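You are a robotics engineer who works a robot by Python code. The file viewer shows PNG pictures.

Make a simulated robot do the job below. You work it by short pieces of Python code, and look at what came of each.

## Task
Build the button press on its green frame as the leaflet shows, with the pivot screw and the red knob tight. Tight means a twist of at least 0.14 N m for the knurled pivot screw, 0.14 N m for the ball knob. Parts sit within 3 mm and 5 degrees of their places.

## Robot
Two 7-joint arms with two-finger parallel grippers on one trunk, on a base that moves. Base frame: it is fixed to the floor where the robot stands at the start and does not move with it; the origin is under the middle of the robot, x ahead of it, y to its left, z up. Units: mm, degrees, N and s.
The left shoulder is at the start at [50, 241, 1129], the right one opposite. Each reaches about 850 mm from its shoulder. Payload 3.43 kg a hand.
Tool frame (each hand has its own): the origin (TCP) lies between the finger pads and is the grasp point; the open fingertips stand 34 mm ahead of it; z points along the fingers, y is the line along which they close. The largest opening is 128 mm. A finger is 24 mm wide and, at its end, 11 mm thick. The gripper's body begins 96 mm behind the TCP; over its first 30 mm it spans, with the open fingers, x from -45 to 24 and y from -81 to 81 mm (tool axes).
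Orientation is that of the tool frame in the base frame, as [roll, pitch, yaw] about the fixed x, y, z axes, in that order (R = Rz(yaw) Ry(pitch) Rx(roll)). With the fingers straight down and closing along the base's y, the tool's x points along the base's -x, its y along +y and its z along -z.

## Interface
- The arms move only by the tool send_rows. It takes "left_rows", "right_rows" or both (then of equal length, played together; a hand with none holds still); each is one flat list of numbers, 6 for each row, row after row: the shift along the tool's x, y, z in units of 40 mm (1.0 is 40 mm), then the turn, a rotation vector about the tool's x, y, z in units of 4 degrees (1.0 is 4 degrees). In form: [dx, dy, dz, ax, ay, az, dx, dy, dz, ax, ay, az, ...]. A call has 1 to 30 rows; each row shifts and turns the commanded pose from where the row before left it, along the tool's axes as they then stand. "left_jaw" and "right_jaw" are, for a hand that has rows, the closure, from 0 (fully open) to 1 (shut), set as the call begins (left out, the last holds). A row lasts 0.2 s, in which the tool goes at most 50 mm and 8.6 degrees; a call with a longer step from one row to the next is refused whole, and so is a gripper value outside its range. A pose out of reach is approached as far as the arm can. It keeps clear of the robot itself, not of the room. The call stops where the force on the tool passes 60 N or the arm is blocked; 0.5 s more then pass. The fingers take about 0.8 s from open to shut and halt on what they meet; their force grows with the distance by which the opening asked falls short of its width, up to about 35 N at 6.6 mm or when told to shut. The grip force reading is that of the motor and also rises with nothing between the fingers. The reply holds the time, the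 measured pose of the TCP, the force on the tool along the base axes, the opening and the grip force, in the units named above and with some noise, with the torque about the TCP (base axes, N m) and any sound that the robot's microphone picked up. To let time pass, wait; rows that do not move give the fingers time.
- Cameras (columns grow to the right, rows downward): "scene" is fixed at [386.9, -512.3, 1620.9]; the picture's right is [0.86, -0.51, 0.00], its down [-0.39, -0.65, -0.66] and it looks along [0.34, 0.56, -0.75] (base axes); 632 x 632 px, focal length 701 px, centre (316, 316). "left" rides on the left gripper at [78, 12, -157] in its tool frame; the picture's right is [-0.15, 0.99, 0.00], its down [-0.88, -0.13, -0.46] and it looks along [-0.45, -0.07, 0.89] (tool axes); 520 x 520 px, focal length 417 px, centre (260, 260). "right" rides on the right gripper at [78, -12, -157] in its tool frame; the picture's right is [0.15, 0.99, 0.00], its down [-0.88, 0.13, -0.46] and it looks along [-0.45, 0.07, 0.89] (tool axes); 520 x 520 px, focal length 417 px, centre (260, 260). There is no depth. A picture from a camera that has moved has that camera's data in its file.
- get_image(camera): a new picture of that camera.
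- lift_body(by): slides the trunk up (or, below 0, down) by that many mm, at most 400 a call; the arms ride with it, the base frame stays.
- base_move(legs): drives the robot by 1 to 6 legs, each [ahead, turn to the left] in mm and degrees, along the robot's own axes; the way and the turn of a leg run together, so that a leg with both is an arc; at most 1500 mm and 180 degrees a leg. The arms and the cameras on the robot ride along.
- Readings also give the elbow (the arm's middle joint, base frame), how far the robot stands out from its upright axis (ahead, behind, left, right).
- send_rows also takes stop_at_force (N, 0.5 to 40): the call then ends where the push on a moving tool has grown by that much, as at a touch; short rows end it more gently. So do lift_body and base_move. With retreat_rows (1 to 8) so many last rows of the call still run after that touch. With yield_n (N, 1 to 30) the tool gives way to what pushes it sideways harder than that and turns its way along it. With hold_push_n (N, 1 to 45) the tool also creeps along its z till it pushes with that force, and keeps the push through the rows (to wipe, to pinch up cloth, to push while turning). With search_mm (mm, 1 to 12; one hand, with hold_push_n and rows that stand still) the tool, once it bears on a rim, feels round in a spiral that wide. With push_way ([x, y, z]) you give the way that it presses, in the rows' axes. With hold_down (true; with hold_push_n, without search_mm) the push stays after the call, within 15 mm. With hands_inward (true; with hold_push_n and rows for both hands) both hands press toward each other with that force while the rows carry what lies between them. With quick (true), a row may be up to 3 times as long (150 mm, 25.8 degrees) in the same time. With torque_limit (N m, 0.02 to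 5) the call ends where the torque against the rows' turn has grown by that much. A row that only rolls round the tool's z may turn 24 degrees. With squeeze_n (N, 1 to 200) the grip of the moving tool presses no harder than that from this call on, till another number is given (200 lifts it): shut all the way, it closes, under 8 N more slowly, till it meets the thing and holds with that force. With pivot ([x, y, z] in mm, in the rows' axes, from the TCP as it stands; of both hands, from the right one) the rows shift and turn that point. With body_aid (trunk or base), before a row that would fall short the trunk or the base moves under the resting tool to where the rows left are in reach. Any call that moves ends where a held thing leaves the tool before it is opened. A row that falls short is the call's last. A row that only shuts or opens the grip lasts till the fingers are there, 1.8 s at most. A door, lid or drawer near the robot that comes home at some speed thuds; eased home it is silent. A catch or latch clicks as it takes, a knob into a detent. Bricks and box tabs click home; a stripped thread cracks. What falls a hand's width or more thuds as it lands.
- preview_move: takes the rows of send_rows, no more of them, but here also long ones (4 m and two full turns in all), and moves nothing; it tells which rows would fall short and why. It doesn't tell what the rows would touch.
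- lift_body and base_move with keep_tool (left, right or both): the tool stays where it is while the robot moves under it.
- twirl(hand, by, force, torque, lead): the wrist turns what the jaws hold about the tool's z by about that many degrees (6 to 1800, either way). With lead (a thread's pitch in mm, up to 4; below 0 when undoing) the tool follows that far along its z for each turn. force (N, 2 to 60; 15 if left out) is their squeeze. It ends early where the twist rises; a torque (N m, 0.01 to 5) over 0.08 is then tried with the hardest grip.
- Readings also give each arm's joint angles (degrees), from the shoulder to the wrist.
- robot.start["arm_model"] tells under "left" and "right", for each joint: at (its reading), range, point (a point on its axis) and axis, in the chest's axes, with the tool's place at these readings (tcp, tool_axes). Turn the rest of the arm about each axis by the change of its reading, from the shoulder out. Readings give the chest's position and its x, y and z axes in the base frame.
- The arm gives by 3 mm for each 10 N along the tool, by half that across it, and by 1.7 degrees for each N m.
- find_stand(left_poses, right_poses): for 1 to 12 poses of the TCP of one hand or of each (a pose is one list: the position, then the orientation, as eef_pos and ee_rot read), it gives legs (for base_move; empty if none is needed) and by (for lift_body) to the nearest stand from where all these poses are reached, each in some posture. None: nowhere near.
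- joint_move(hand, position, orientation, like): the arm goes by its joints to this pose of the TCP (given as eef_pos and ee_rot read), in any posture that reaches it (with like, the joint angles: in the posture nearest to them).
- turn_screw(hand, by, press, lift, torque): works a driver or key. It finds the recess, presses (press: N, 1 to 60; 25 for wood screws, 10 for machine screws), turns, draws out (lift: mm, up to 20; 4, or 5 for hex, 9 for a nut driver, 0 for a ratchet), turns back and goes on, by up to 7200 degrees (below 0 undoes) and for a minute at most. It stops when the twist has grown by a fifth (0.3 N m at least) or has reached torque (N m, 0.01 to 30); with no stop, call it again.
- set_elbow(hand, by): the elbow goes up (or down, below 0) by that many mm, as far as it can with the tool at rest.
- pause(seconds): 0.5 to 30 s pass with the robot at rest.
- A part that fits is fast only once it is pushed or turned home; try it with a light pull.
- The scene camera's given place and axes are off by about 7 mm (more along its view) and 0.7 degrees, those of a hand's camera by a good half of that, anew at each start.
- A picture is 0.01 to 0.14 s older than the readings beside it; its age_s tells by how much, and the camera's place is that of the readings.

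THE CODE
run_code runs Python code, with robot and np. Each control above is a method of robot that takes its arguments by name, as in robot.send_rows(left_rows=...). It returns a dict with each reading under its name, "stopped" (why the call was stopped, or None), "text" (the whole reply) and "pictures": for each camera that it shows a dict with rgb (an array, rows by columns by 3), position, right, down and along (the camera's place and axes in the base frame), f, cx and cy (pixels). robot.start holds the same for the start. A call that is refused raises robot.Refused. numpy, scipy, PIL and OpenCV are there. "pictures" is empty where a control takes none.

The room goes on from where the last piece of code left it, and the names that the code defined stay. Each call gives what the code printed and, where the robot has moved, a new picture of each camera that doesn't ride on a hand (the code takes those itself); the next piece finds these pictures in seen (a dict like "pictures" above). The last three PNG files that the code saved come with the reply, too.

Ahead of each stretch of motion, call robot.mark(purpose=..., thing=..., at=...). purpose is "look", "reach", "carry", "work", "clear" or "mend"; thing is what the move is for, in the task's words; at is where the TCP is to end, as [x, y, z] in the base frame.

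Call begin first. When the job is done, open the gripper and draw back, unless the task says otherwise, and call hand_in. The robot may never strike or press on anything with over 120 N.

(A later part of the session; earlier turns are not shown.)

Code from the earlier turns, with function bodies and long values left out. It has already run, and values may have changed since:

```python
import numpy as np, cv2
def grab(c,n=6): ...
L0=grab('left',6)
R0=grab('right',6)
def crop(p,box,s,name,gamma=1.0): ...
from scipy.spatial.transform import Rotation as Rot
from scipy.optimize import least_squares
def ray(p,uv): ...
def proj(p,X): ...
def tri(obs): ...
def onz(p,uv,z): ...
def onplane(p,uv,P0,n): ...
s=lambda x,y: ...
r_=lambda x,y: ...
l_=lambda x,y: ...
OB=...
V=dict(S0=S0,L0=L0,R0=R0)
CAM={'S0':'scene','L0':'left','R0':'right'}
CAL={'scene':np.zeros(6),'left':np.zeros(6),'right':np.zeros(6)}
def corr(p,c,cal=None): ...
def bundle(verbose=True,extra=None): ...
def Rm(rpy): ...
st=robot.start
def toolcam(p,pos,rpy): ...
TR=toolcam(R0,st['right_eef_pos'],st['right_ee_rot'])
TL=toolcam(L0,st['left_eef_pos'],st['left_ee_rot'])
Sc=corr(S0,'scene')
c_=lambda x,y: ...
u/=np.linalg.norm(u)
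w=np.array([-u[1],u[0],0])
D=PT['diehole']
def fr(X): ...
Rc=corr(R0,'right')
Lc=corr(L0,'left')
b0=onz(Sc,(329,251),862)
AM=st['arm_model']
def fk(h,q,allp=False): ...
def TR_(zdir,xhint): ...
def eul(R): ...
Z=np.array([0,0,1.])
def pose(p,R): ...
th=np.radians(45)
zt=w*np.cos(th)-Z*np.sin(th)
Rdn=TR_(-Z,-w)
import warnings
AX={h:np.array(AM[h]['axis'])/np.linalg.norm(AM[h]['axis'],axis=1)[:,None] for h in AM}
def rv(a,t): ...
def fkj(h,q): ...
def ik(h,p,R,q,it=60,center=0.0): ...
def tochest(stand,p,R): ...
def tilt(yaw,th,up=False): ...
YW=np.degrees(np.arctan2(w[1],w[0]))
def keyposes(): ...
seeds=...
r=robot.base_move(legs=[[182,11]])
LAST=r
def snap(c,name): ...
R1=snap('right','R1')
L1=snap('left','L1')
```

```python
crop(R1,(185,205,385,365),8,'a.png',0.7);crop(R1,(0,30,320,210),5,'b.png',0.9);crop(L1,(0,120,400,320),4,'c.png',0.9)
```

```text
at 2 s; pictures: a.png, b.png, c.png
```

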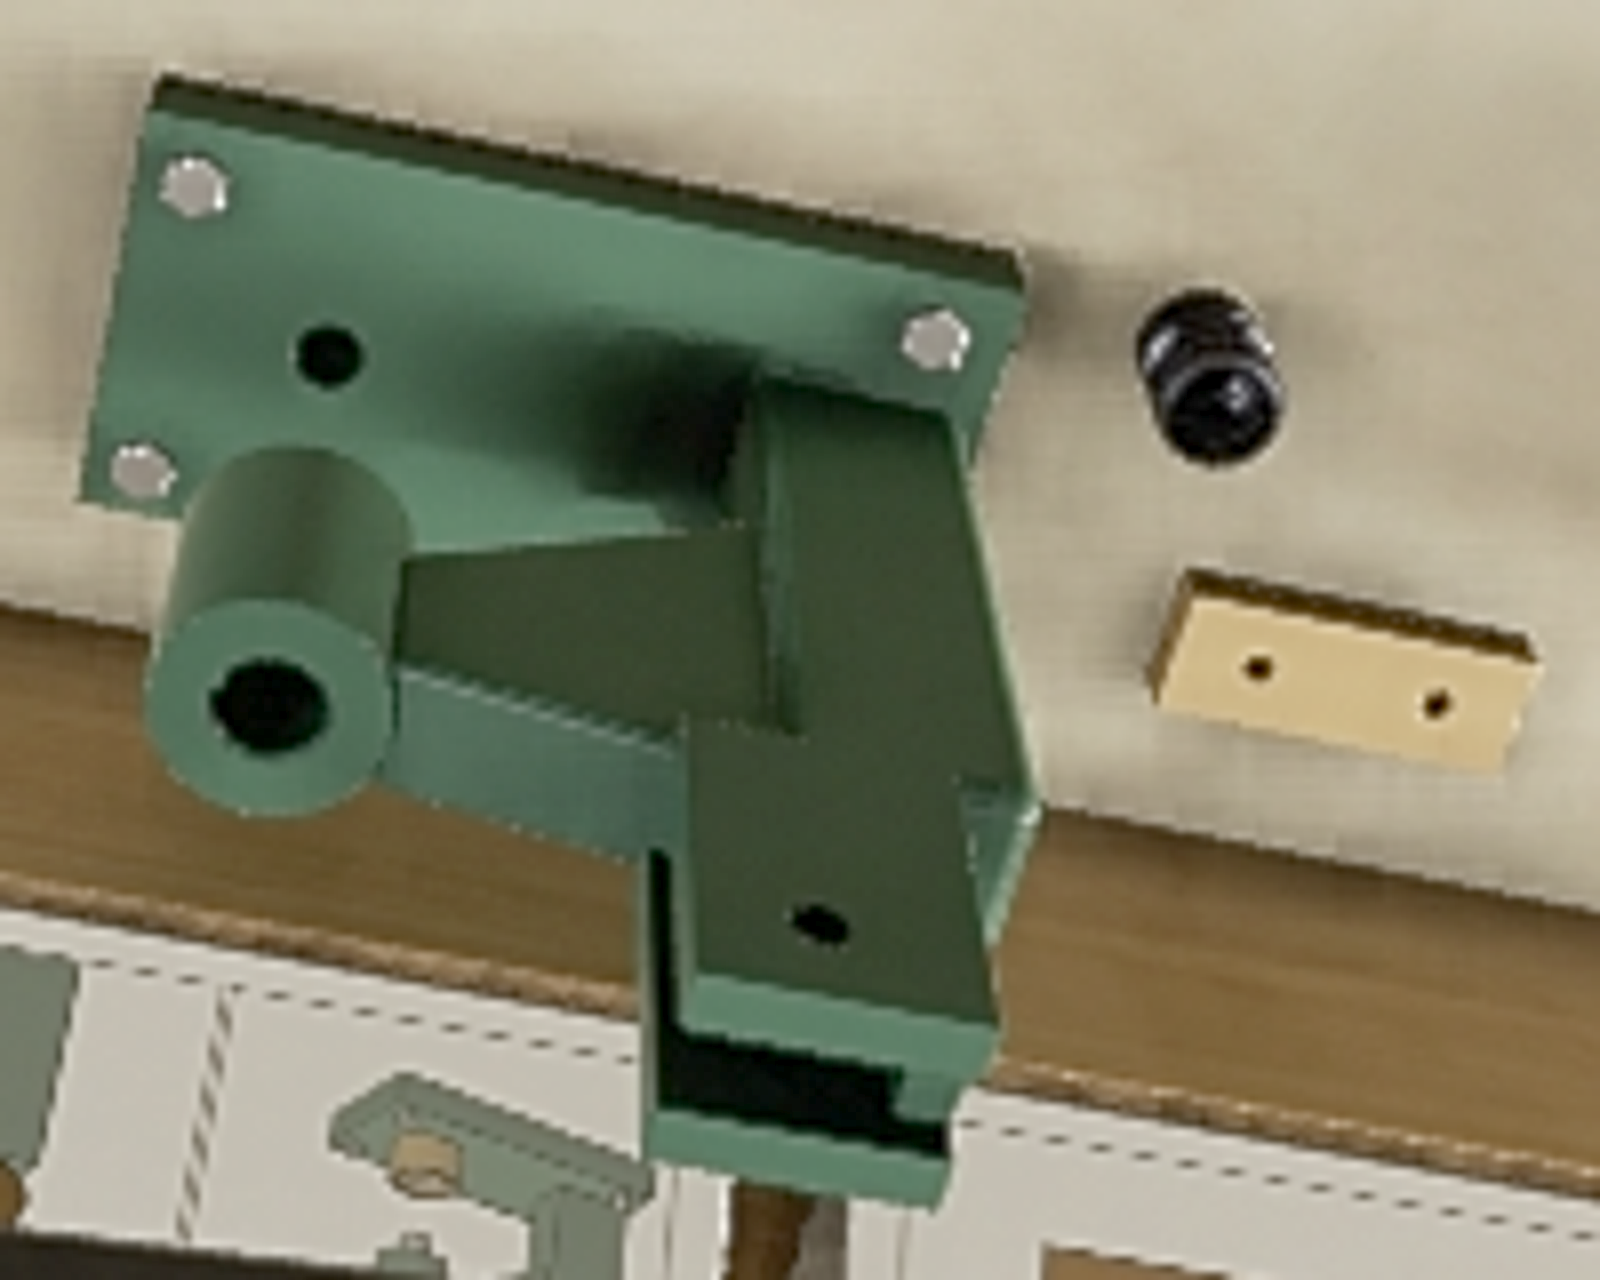

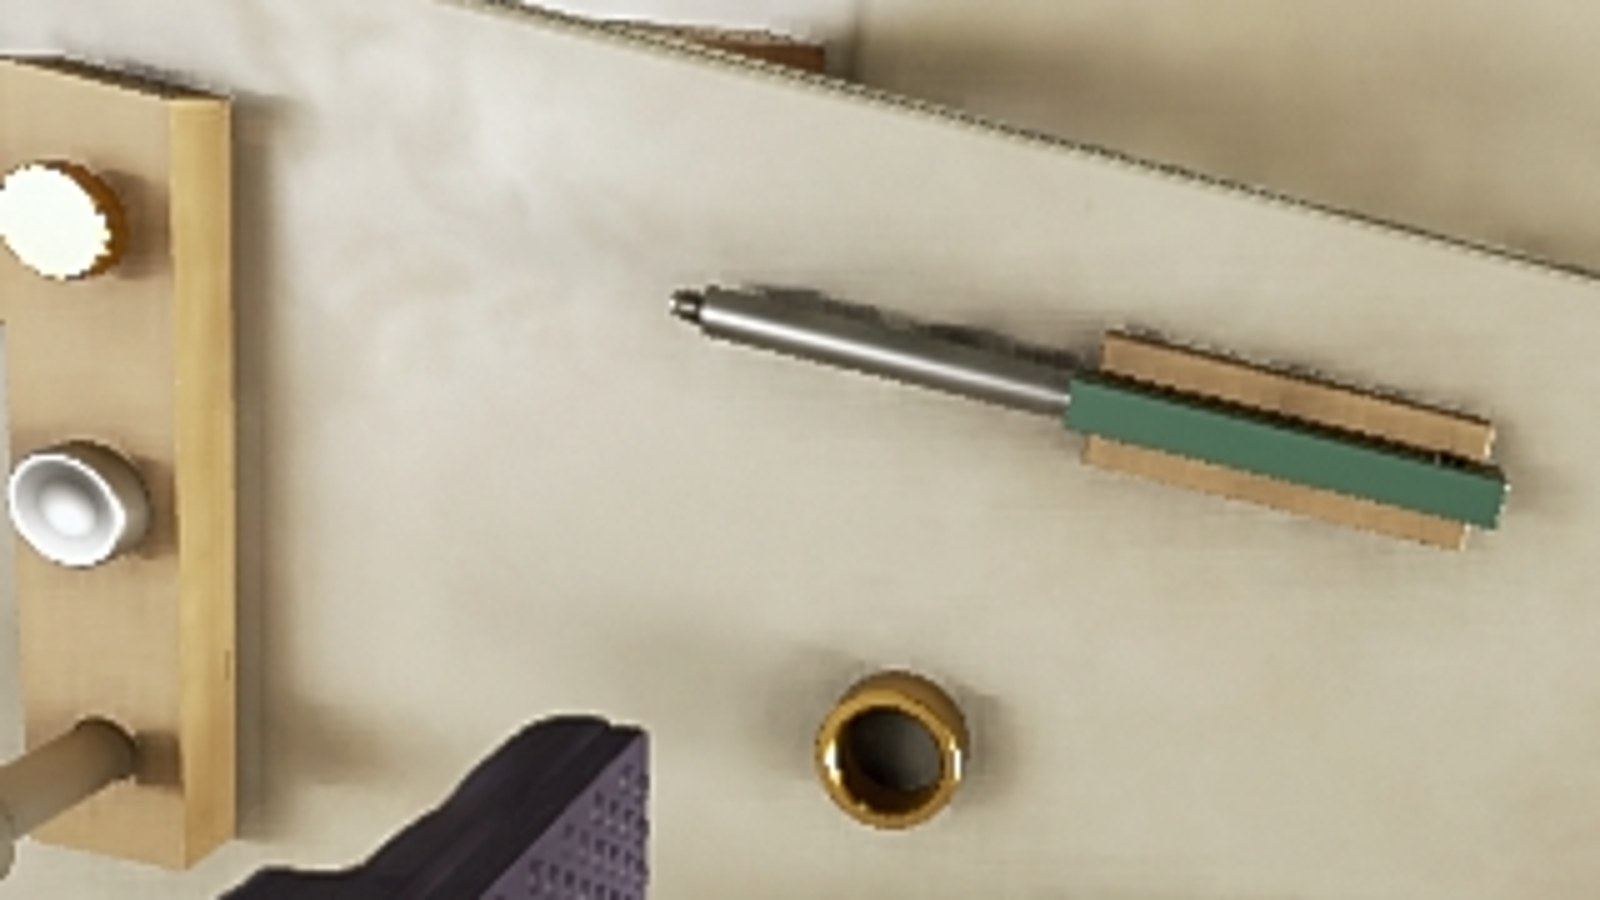

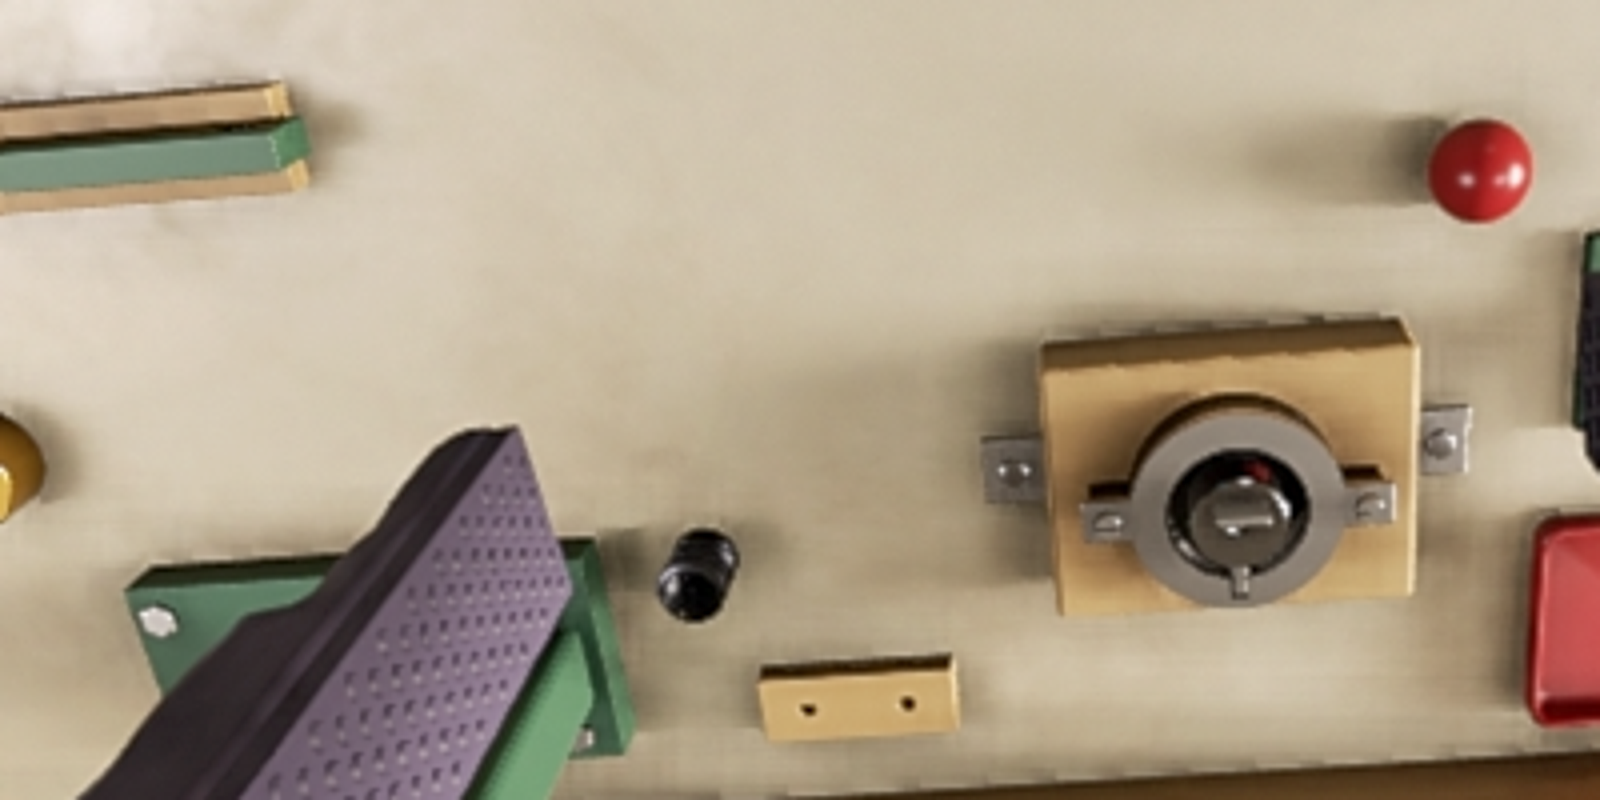

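```python
def add(view,box,sc,**kw):
    for k,(x,y) in kw.items(): OB.setdefault(k,{})[view]=np.array([box[0]+x/sc,box[1]+y/sc])
add('R1',(185,205),8,diehole=(328,356),boltFR=(194,186),boltFL=(936,340),boltBR=(143,468),cFRt=(150,110),cFRb=(163,73),cFLt=(1026,292),cBRt=(79,500),spring=(1220,411),bh1=(1437,704),bh2=(1258,667),
    head=(270,706),piv=(820,924),ch1=(1000,1026),ch2=(693,973),ch3=(682,1030),ch4=(938,1210),ch5=(645,1158),ch6=(657,1105),ch7=(949,1156))
add('S0',(255,195),11,head=(803,1033),piv=(320,440),ch1=(205,250),ch2=(403,422),ch3=(462,392),ch4=(400,143),ch5=(603,313),ch6=(550,345),ch7=(354,175))
add('S0',(180,190),5,boltBR=(871,776),cBRt=(923,793))
add('S0',(300,420),6,rackA=(176,842),ramhole=(836,447))
add('S0',(80,150),7,knob=(191,621))
add('R1',(0,30),5,ring=(890,760),lev1=(1505,482),lev2=(1497,530),lev3=(1072,379),lev4=(1063,428),levtip=(670,303),die=(66,508),screw=(54,220),rackA=(168,99),ramhole=(103,750))
add('L1',(0,120),4,boltFR=(156,621),cFRt=(124,590),cFRb=(149,568),spring=(692,589),bh1=(908,704),bh2=(808,709),knob=(1481,171),lev1=(275,134),lev2=(279,171))
print(toolcam(R1,LAST['right_eef_pos'],LAST['right_ee_rot'])['position'],toolcam(L1,LAST['left_eef_pos'],LAST['left_ee_rot'])['position'])
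# nominal mounts in the tool frame
MT={}
for h,T,y in (('right',TR,-12),('left',TL,12)):
    q=dict(T);q['position']=np.array([78.,y,-157.]);sg=1 if h=='right' else -1
    q['right']=np.array([.1468*sg,.9892,0]);q['down']=np.array([-.8800,.1306*sg,-.4566]);q['along']=np.array([-.4517,.0670*sg,.8896]);MT[h]=q
TIP={'right':np.array([(129.5,175.8),(129.5,222.8),(402,215.2),(388,258.8)]),'left':np.array([(129.2,226),(143,267),(396,189),(396,234)])}
DV={}
def cam(v,cal=None,dv=None):
    p=corr(V[v],CAM[v],cal);d=(DV if dv is None else dv).get(v)
    return p if d is None else corr(p,'d',{'d':d})
def bundle(show=None):
    global TIPZ
    names=[k for k in OB if len(OB[k])>=2]
    vs=[v for v in V if CAM[v]!='scene' and any(v in OB[k] for k in names)];allv=[v for v in V if any(v in OB[k] for k in names)]
    X0=np.array([tri([(cam(v),uv) for v,uv in OB[k].items()])[0] for k in names])
    ix={v:[i for i,k in enumerate(names) if v in OB[k]] for v in allv};uvs={v:np.array([OB[names[i]][v] for i in ix[v]]) for v in allv}
    n=21+6*len(vs)
    def un(x): return {'scene':x[:6],'left':x[6:12],'right':x[12:18]},x[18:21],dict(zip(vs,x[21:n].reshape(-1,6))),x[n:].reshape(-1,3)
    def f(x):
        cal,tp,dv,X=un(x);res=[]
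        for v in allv: res.append(((proj(cam(v,cal,dv),X[ix[v]])-uvs[v])/0.35).ravel())
        res+=[cal['scene']/[5,5,8,.5,.5,.5],cal['left']/[3,3,4,.3,.3,.3],cal['right']/[3,3,4,.3,.3,.3]]
        res+=[d/[.4,.4,.4,.04,.04,.04] for d in dv.values()]
        t=np.array([[12+tp[0],-64-tp[1],34+tp[2]],[-12-tp[0],-64-tp[1],34+tp[2]],[12+tp[0],64+tp[1],34+tp[2]],[-12-tp[0],64+tp[1],34+tp[2]]])
        for h in TIP: res.append(((proj(corr(MT[h],h,cal),t)-TIP[h])/0.7).ravel())
        res.append(tp/[.5,.5,.7])
        if EXTRA: res.append(np.array(EXTRA(dict(zip(names,X)))))
        return np.concatenate(res)
    so=least_squares(f,np.r_[CAL['scene'],CAL['left'],CAL['right'],0,0,0,np.concatenate([DV.get(v,np.zeros(6)) for v in vs]),X0.ravel()],loss='soft_l1')
    cal,tp,dv,X=un(so.x);CAL.update({k:v.copy() for k,v in cal.items()});DV.update({k:v.copy() for k,v in dv.items()})
    PT=dict(zip(names,X));sd=np.sqrt(np.diag(np.linalg.inv(so.jac.T@so.jac)))
    for c in cal: print(c,np.round(cal[c],2).tolist())
    print('sd right',sd[12:18].round(2).tolist(),'tip',tp,'cost',round(so.cost,1),len(so.fun))
    for v in vs[-4:]: print(v,np.round(dv[v],2).tolist())
    for i,k in enumerate(names):
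        if show is None or k in show: print(k,PT[k],'sd',sd[n+3*i:n+3*i+3],'e',np.array([np.linalg.norm(proj(cam(v),PT[k])-uv) for v,uv in OB[k].items()]))
    return PT
def EXTRA(P):
    o=[(P[a][2]-P[b][2])/.3 for a,b in [('boltFR','boltFL'),('boltFR','boltBR'),('cFRt','cFLt'),('cFRt','cBRt'),('cFRt','diehole'),('cFRb','cFLb'),('bh1','bh2'),('ch1','ch2'),('ch2','ch3'),('ch4','ch5'),('ch2','ch5'),('ch6','ch5'),('ch7','ch4')]]
    o+=list((P['head']-P['diehole'])[:2]/.2)
    return o
PT=bundle()
```

```text
[  78.2  -14.2 -156.3] [  78.1   11.7 -158.6]
scene [1.93, 1.86, 9.04, 0.11, 0.53, 0.52]
left [-0.65, -2.56, 1.62, -0.09, -0.38, 0.11]
right [-2.17, 1.78, 6.25, -0.25, 0.06, -0.1]
sd right [0.61, 0.68, 1.74, 0.16, 0.15, 0.11] tip [-0.3  0.2 -0.2] cost 54.3 280
L0 [-0.17, 0.2, -0.06, -0.03, -0.05, 0.01]
R0 [-0.48, -0.02, -0.03, 0.01, -0.05, -0.01]
R1 [0.67, 0.13, 0.06, -0.01, 0.07, 0.01]
L1 [0.13, -0.21, 0.07, 0.03, 0.03, 0.0]
diehole [749.9  41.9 795.8] sd [1.7 1.1 2.8] e [0.4 0.4 0.2 0.2]
boltFR [723.7   9.7 800.7] sd [1.7 1.2 2.7] e [0.2 0.1 0.7 0.2 0.4]
boltFL [708.1 143.  800.6] sd [1.7 1.1 2.7] e [0.  0.2 0.1 0.4]
cFRt [714.7  -1.9 795.5] sd [1.7 1.2 2.7] e [0.3 0.2 0.7 0.2 0.4]
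cFRb [714.9  -1.6 779.4] sd [1.8 1.2 2.8] e [0.4 0.2 0.3 0.5 0. ]
cFLt [696.7 156.2 795.4] sd [1.6 1.2 2.7] e [0.2 0.5 0.9 0. ]
cFLb [696.4 155.6 779.5] sd [1.7 1.2 2.8] e [0.5 0.1 0.2]
ring [674.9 -48.7 798.6] sd [1.6 1.2 2.7] e [0.3 0.  0.1 0.4]
spring [702.6 195.5 805.4] sd [1.7 1.  2.7] e [0.2 0.3 0.3 0.2 0.9]
bh1 [754.  267.2 788.8] sd [1.9 1.2 2.9] e [0.2 0.1 0.1 0.  0.2]
bh2 [758.  231.2 788.8] sd [1.9 1.2 2.9] e [0.2 0.1 0.2 0.1 0.1]
lev1 [553.3  79.3 803.5] sd [1.4 1.  2.6] e [0.6 0.7 0.8 0.4 0.8]
lev2 [564.   80.3 805.5] sd [1.3 1.  2.4] e [0.3 0.2 0.8 0.5 0. ]
lev3 [565.8 -29.6 803.8] sd [1.4 1.1 2.7] e [0.4 0.1 0.2]
lev4 [576.9 -28.2 804.9] sd [1.4 1.1 2.8] e [0.5 0.4 0.1]
levtip [ 581.6 -125.8  796.5] sd [1.5 1.4 2.9] e [0.1 0.6 0.9]
die [ 671.9 -249.6  820.7] sd [1.7 1.7 2.6] e [0.4 0.5 0.1]
screw [ 607.4 -256.5  821.3] sd [1.6 1.7 2.5] e [0.2 1.4 0.6]
boltBR [781.   16.3 800.7] sd [1.9 1.3 2.7] e [0.2 0.2]
cBRt [793.8   6.8 795.5] sd [2.  1.3 2.7] e [0.2 0.3]
head [749.9  42.  916.3] sd [1.7 1.1 2.4] e [0.3 0.3]
piv [725.1 116.8 969.1] sd [1.7 1.1 2.6] e [0.1 0.2]
ch1 [722.4 139.9 984.5] sd [1.6 1.1 2.4] e [0.2 0.3]
ch2 [727.5  99.1 984.6] sd [1.6 1.  2.4] e [0.1 0.2]
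ch3 [736.6 100.7 984.6] sd [1.7 1.  2.4] e [0.2 0.3]
ch4 [753.5 144.  984.7] sd [1.8 1.1 2.4] e [0.2 0.2]
ch5 [758.4 103.5 984.7] sd [1.8 1.1 2.4] e [0.1 0.1]
ch6 [749.6 101.9 984.7] sd [1.7 1.  2.4] e [0.1 0.1]
ch7 [744.9 141.9 984.7] sd [1.7 1.1 2.4] e [0.2 0.2]
rackA [ 575.2 -241.2  806.3] sd [1.6 1.6 2.6] e [0.3 0.3]
ramhole [ 736.8 -242.4  807. ] sd [1.8 1.8 2.7] e [0.2 0.2]
knob [553.8 442.9 789.4] sd [1.5 1.6 3.6] e [0. 0.]
at 2 s; pictures: none, as the robot has not moved
```

```python
from scipy.spatial.transform import Slerp
from scipy.interpolate import PchipInterpolator
def ortho(M):
    U,_,Vt=np.linalg.svd(M);return U@Vt
def tcp_from(p,h='right'):
    m=MT[h];Mm=ortho(np.stack([m['right'],m['down'],m['along']],1));Mw=ortho(np.stack([p['right'],p['down'],p['along']],1))
    R=Mw@Mm.T;return np.array(p['position'])-R@m['position'],R
def now(h='right'): return tcp_from(robot.get_image(camera=h)['pictures'][h],h)
def plan(wps,start=None,v=40,av=7,ease=True,nmin=2,sm=0.12):
    """smooth path from the present pose through waypoints [(p,R)] -> list of poses, one for each row"""
    p0,R0_=start if start is not None else now()
    Ps=np.array([p0]+[np.array(p,float) for p,_ in wps]);Rs=Rot.from_matrix([R0_]+[R for _,R in wps])
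    c=[max(np.linalg.norm(Ps[i+1]-Ps[i])/v,np.degrees((Rs[i+1]*Rs[i].inv()).magnitude())/av,1e-3) for i in range(len(wps))]
    T=np.r_[0,np.cumsum(c)];pi=PchipInterpolator(T,Ps) if len(wps)>1 else (lambda t:Ps[0]+np.outer(t/T[-1],Ps[1]-Ps[0]));sl=Slerp(T,Rs)
    n=max(nmin,int(np.ceil(T[-1])))
    while True:
        sp=np.ones(n)
        if ease and n>=4: sp[0]=sp[-1]=0.4;sp[1]=sp[-2]=0.8
        t=np.clip(np.cumsum(sp)/sp.sum()*T[-1],0,T[-1]);PP=pi(t);RR=sl(t)
        A=np.r_[[p0],PP];B=Rot.concatenate([Rs[0],RR])
        if np.linalg.norm(np.diff(A,axis=0),axis=1).max()<=min(49,v*1.2) and np.degrees((B[1:]*B[:-1].inv()).magnitude()).max()<=min(8.4,av*1.2): break
        n+=1
    return [(p0,R0_)]+list(zip(PP,RR.as_matrix()))
def rows(path):
    o=[]
    for (p,R),(p2,R2) in zip(path[:-1],path[1:]): o+=list(R.T@(p2-p)/40)+list(np.degrees(Rot.from_matrix(R.T@R2).as_rotvec())/4)
    return [float(x) for x in o]
def show(r,h='right'):
    global LAST;LAST=r;p,R=now(h)
    print('t',r['time_s'],'stop',r['stopped'],'| tcp',p,'rpy',eul(R),'| read',np.array(r[h+'_eef_pos']),'F',np.array(r[h+'_wrist_force']),'T',np.round(r[h+'_ft_torque'],2).tolist(),'gap',r[h+'_finger_gap'],'grip',r[h+'_grip_force'])
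    print('  q',np.array(r[h+'_joint angles']),'elbow',np.array(r[h+'_elbow']),'chest',np.array(r['chest position']))
    for l in r['text'].split('\n'):
        if not l.startswith(('time_s','left_','right_','trunk travel','robot x','stands out','chest')): print('  >',l)
def go(wps,jaw=None,v=40,av=7,hold=0,ease=True,nmin=2,**kw):
    rw=rows(plan(wps,v=v,av=av,ease=ease,nmin=nmin))+[0.]*6*hold
    assert len(rw)<=180,len(rw)/6
    if jaw is not None: kw['right_jaw']=float(jaw)
    r=robot.send_rows(right_rows=rw,**kw);show(r);return r
def prev(wps,start=None,**k):
    rw=rows(plan(wps,start=start,**k));print(len(rw)//6,'rows');print(robot.preview_move(right_rows=rw)['text'])
J=lambda gap:1-gap/128.
def setframe():
    global u,w,D,YW
    a=(PT['boltFR']-PT['boltFL'])+(PT['cFRt']-PT['cFLt']);a[2]=0;u=a/np.linalg.norm(a);w=np.array([-u[1],u[0],0]);D=PT['diehole'].copy();YW=np.degrees(np.arctan2(w[1],w[0]))
setframe();print(YW,now())
for k in['piv','ch1','ch2','ch3','ch4','ch5','ch6','ch7','head']:print(k,fr(PT[k]))
Rt=tilt(YW,40);CORN=np.array([12,0,34.])
gdie=np.r_[PT['die'][:2],808.5]-Rt@CORN
pre=gdie-45*w+45*Z;print(gdie,pre)
prev([(pre,Rt)])
ghole=D+Z*22-Rt@CORN
prev([(pre,Rt),(gdie,Rt),(gdie+Z*45,Rt),(ghole-50*w+Z*15,Rt),(ghole,Rt)],v=49,av=8.4,ease=False)
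```

```text
6.591077130971809 (array([ 554.1,   26.9, 1186.8]), array([[-1. , -0.2, -0. ],
       [-0.2,  1. , -0. ],
       [ 0. , -0. , -1. ]]))
piv [-77.2 -16.  969.1]
ch1 [-100.5  -16.1  984.5]
ch2 [-59.4 -15.7 984.6]
ch3 [-59.9  -6.5 984.6]
ch4 [-101.    15.2  984.7]
ch5 [-60.1  15.4 984.7]
ch6 [-59.6   6.5 984.7]
ch7 [-99.9   6.4 984.7]
head [ -0.   -0.1 916.3]
[ 653.7 -251.7  839.5] [ 609.  -256.9  884.5]
11 rows
right hand would fall short: row 7, 8, 9, 10, 11 (row 7: joint 4 at its end (1 is at the shoulder); short by 37.0 mm and 5.0 degrees; the last pose is in reach with the trunk moved by 100.0 mm; with body_aid the robot looks for a place from which the rows are in reach)
27 rows
right hand would fall short: row 7, 8, 9, 10, 11, 12, 13, 14 (row 7: joint 4 at its end (1 is at the shoulder); short by 15.0 mm and 2.0 degrees; another posture of the arm reaches the last pose; with body_aid the robot looks for a place from which the rows are in reach)
at 2 s; pictures: scene
```

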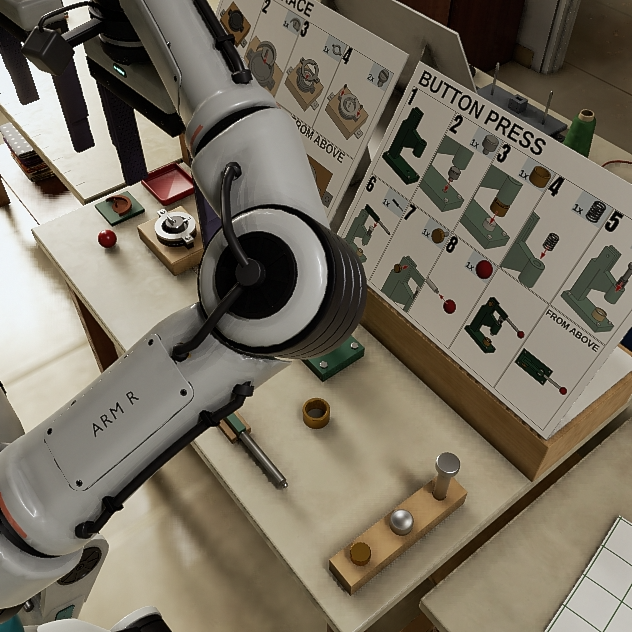

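```python
def hd(y): return np.array([np.cos(np.radians(y)),np.sin(np.radians(y)),0])
for yw in (45,60):
    Rt=tilt(yw,40)
    gdie=np.r_[PT['die'][:2],808.5]-Rt@CORN
    pre=gdie-45*hd(yw)+45*Z;print(gdie,pre)
    prev([(pre,Rt)])
    ghole=D+Z*22-Rt@CORN
    prev([(pre,Rt),(gdie,Rt),(gdie+Z*45,Rt),(ghole-50*hd(yw)+Z*15,Rt),(ghole,Rt)],v=49,av=8.4,ease=False)
    gr=np.r_[PT['ring'][:2],783]-Rt@CORN
    prev([(pre,Rt),(ghole,Rt),(gr-40*hd(yw)+Z*50,Rt),(gr,Rt)],v=49,av=8.4,ease=False)
```

```text
[ 659.  -262.6  839.5] [ 627.2 -294.4  884.5]
12 rows
every row is in reach
33 rows
Traceback (most recent call last):
  File "code14", line 9, in <module>
    prev([(pre,Rt),(gdie,Rt),(gdie+Z*45,Rt),(ghole-50*hd(yw)+Z*15,Rt),(ghole,Rt)],v=49,av=8.4,ease=False)
    ~~~~^^^^^^^^^^^^^^^^^^^^^^^^^^^^^^^^^^^^^^^^^^^^^^^^^^^^^^^^^^^^^^^^^^^^^^^^^^^^^^^^^^^^^^^^^^^^^^^^^
  File "code13", line 41, in prev
    rw=rows(plan(wps,start=start,**k));print(len(rw)//6,'rows');print(robot.preview_move(right_rows=rw)['text'])
                                                                      ~~~~~~~~~~~~~~~~~~^^^^^^^^^^^^^^^
Refused: rows must be a list of 6 to 180 entries
at 2 s; pictures: scene
```

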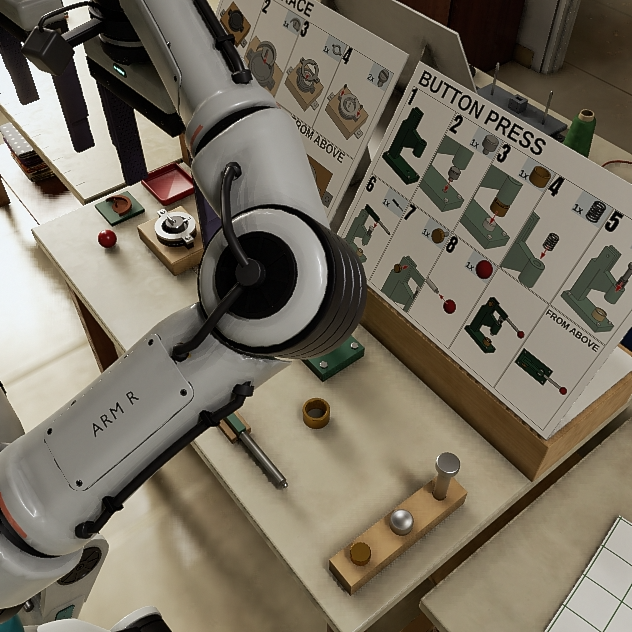

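```python
def prevl(wps,h='right'):
    rw=rows([now(h)]+[(np.array(p,float),R) for p,R in wps]);print(robot.preview_move(**{h+'_rows':rw})['text'])
for yw in (45,55):
    Rt=tilt(yw,40)
    gdie=np.r_[PT['die'][:2],808.5]-Rt@CORN
    pre=gdie-45*hd(yw)+45*Z
    ghole=D+Z*22-Rt@CORN
    gr=np.r_[PT['ring'][:2],783]-Rt@CORN
    prevl([(pre,Rt),(gdie,Rt),(gdie+Z*45,Rt),(ghole-50*hd(yw)+Z*15,Rt),(ghole,Rt),(gr-30*hd(yw)+Z*50,Rt),(gr,Rt)])
```

```text
every row is in reach
every row is in reach
at 2 s; pictures: scene
```

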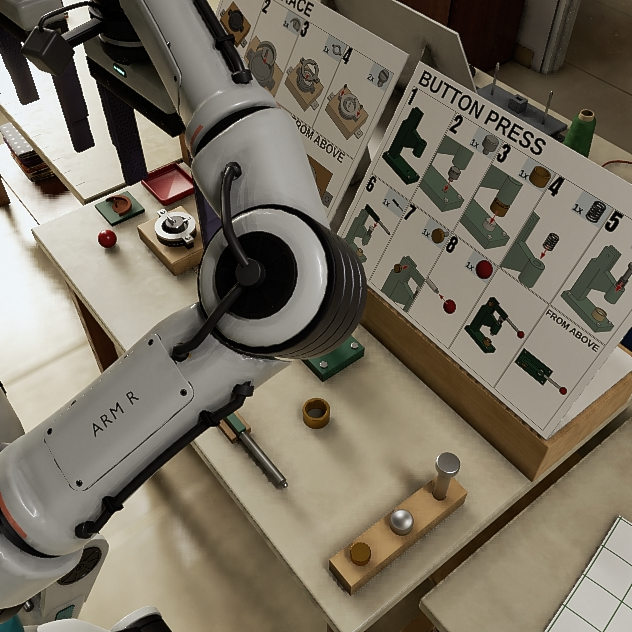

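```python
YT=45;Rt=tilt(YT,40)
gdie=np.r_[PT['die'][:2],808.5]-Rt@CORN
pre=gdie-35*hd(YT)+40*Z
robot.mark(purpose='reach',thing='steel die',at=gdie.tolist())
go([(pre,Rt)],jaw=J(50));print(pre,eul(Rt))
R2=snap('right','R2');S2=snap('scene','S2')
crop(R2,(0,0,520,400),3,'a.png',0.8)
```

```text
t 4.7 stop None | tcp [ 635.7 -284.9  878.5] rpy [ 180.    50.1 -135.3] | read [ 635.7 -284.4  878.8] F [ 0.1 -0.8  0.1] T [0.04, 0.0, -0.02] gap 50.0 grip 0.0
  q [  95.1  111.6 -114.3  123.7  108.5  -30.1  -40.6] elbow [ 237.4 -518.  1112.5] chest [ 179.7   18.1 1128.9]
  > right joints allow a turn about the tool's z of: [260.0, -130.0]
[ 634.2 -287.3  879.5] [-180.   50. -135.]
at 5 s; pictures: scene, a.png
```

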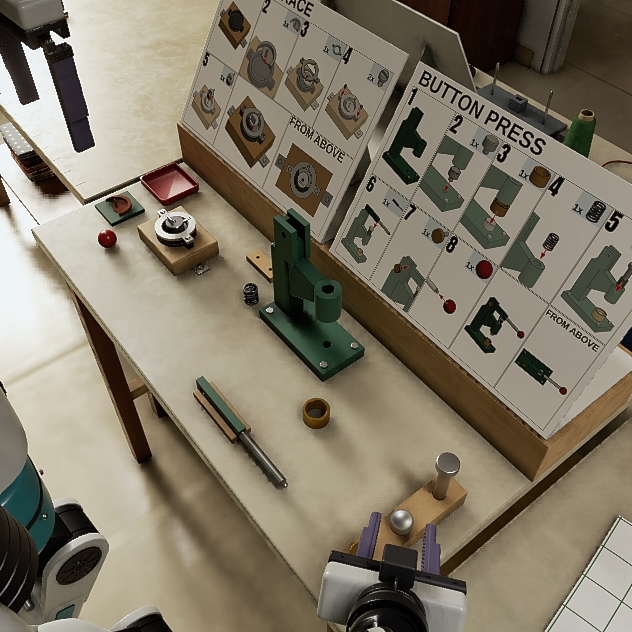

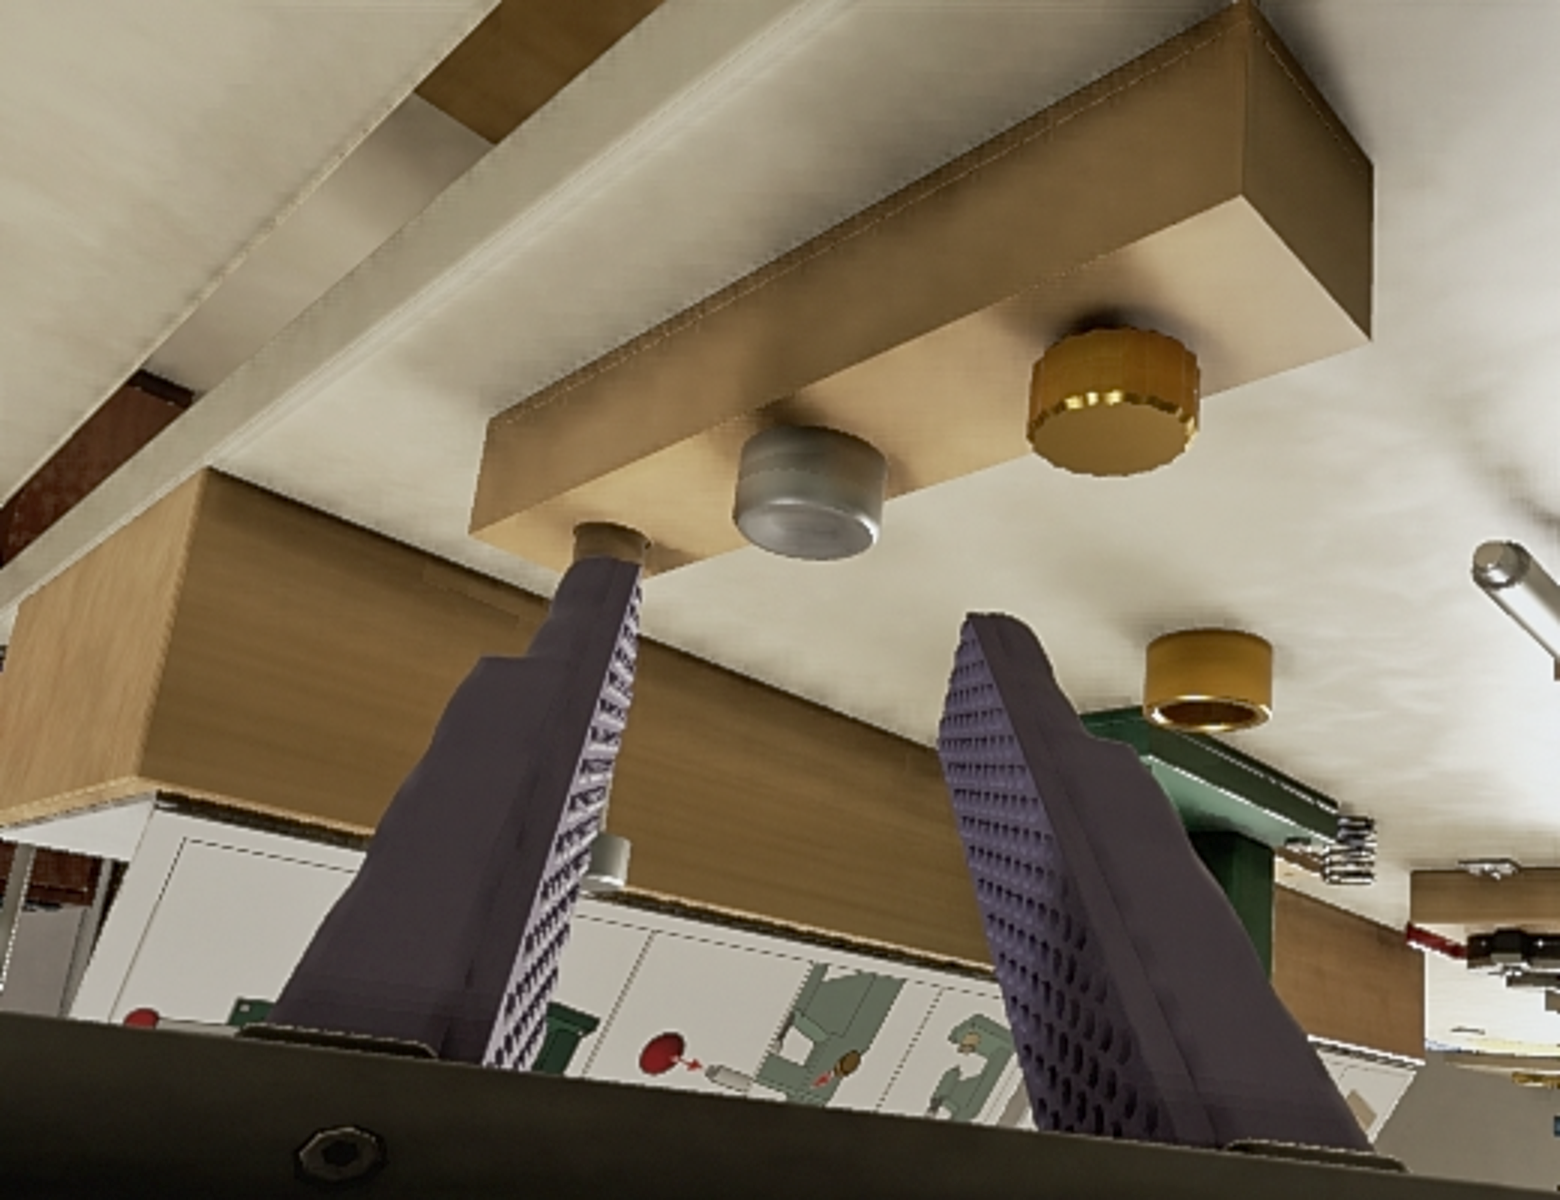

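```python
for i in range(4):
    r=robot.pause(seconds=0.5);p,R=now();print(r['time_s'],r['right_eef_pos'],r['right_ee_rot'],p,eul(R).round(2).tolist(),r['right_joint angles'])
crop(R2,(140,0,470,200),5,'a.png',0.8);crop(R2,(340,160,520,320),8,'b.png',0.8);crop(S2,(320,490,480,600),9,'c.png',0.7)
```

```text
5.2 [635.9, -284.2, 878.5] [-179.9, 50.1, -135.2] [ 636.  -284.7  878.7] [179.99, 49.98, -135.36] [94.9, 111.5, -114.1, 123.7, 108.1, -30.1, -40.2]
5.7 [635.9, -284.1, 878.5] [-179.8, 50.0, -135.2] [ 636.  -284.6  878.7] [179.96, 49.97, -135.37] [94.9, 111.5, -114.1, 123.8, 108.1, -30.1, -40.1]
6.2 [635.9, -284.1, 878.5] [-179.8, 50.0, -135.2] [ 635.9 -284.6  878.7] [179.96, 49.97, -135.37] [94.9, 111.5, -114.1, 123.7, 108.1, -30.1, -40.1]
6.7 [635.9, -284.1, 878.5] [-179.8, 50.1, -135.1] [ 636.  -284.6  878.8] [179.97, 49.98, -135.37] [94.9, 111.5, -114.1, 123.7, 108.1, -30.1, -40.1]
at 7 s; pictures: scene, a.png, b.png, c.png
```

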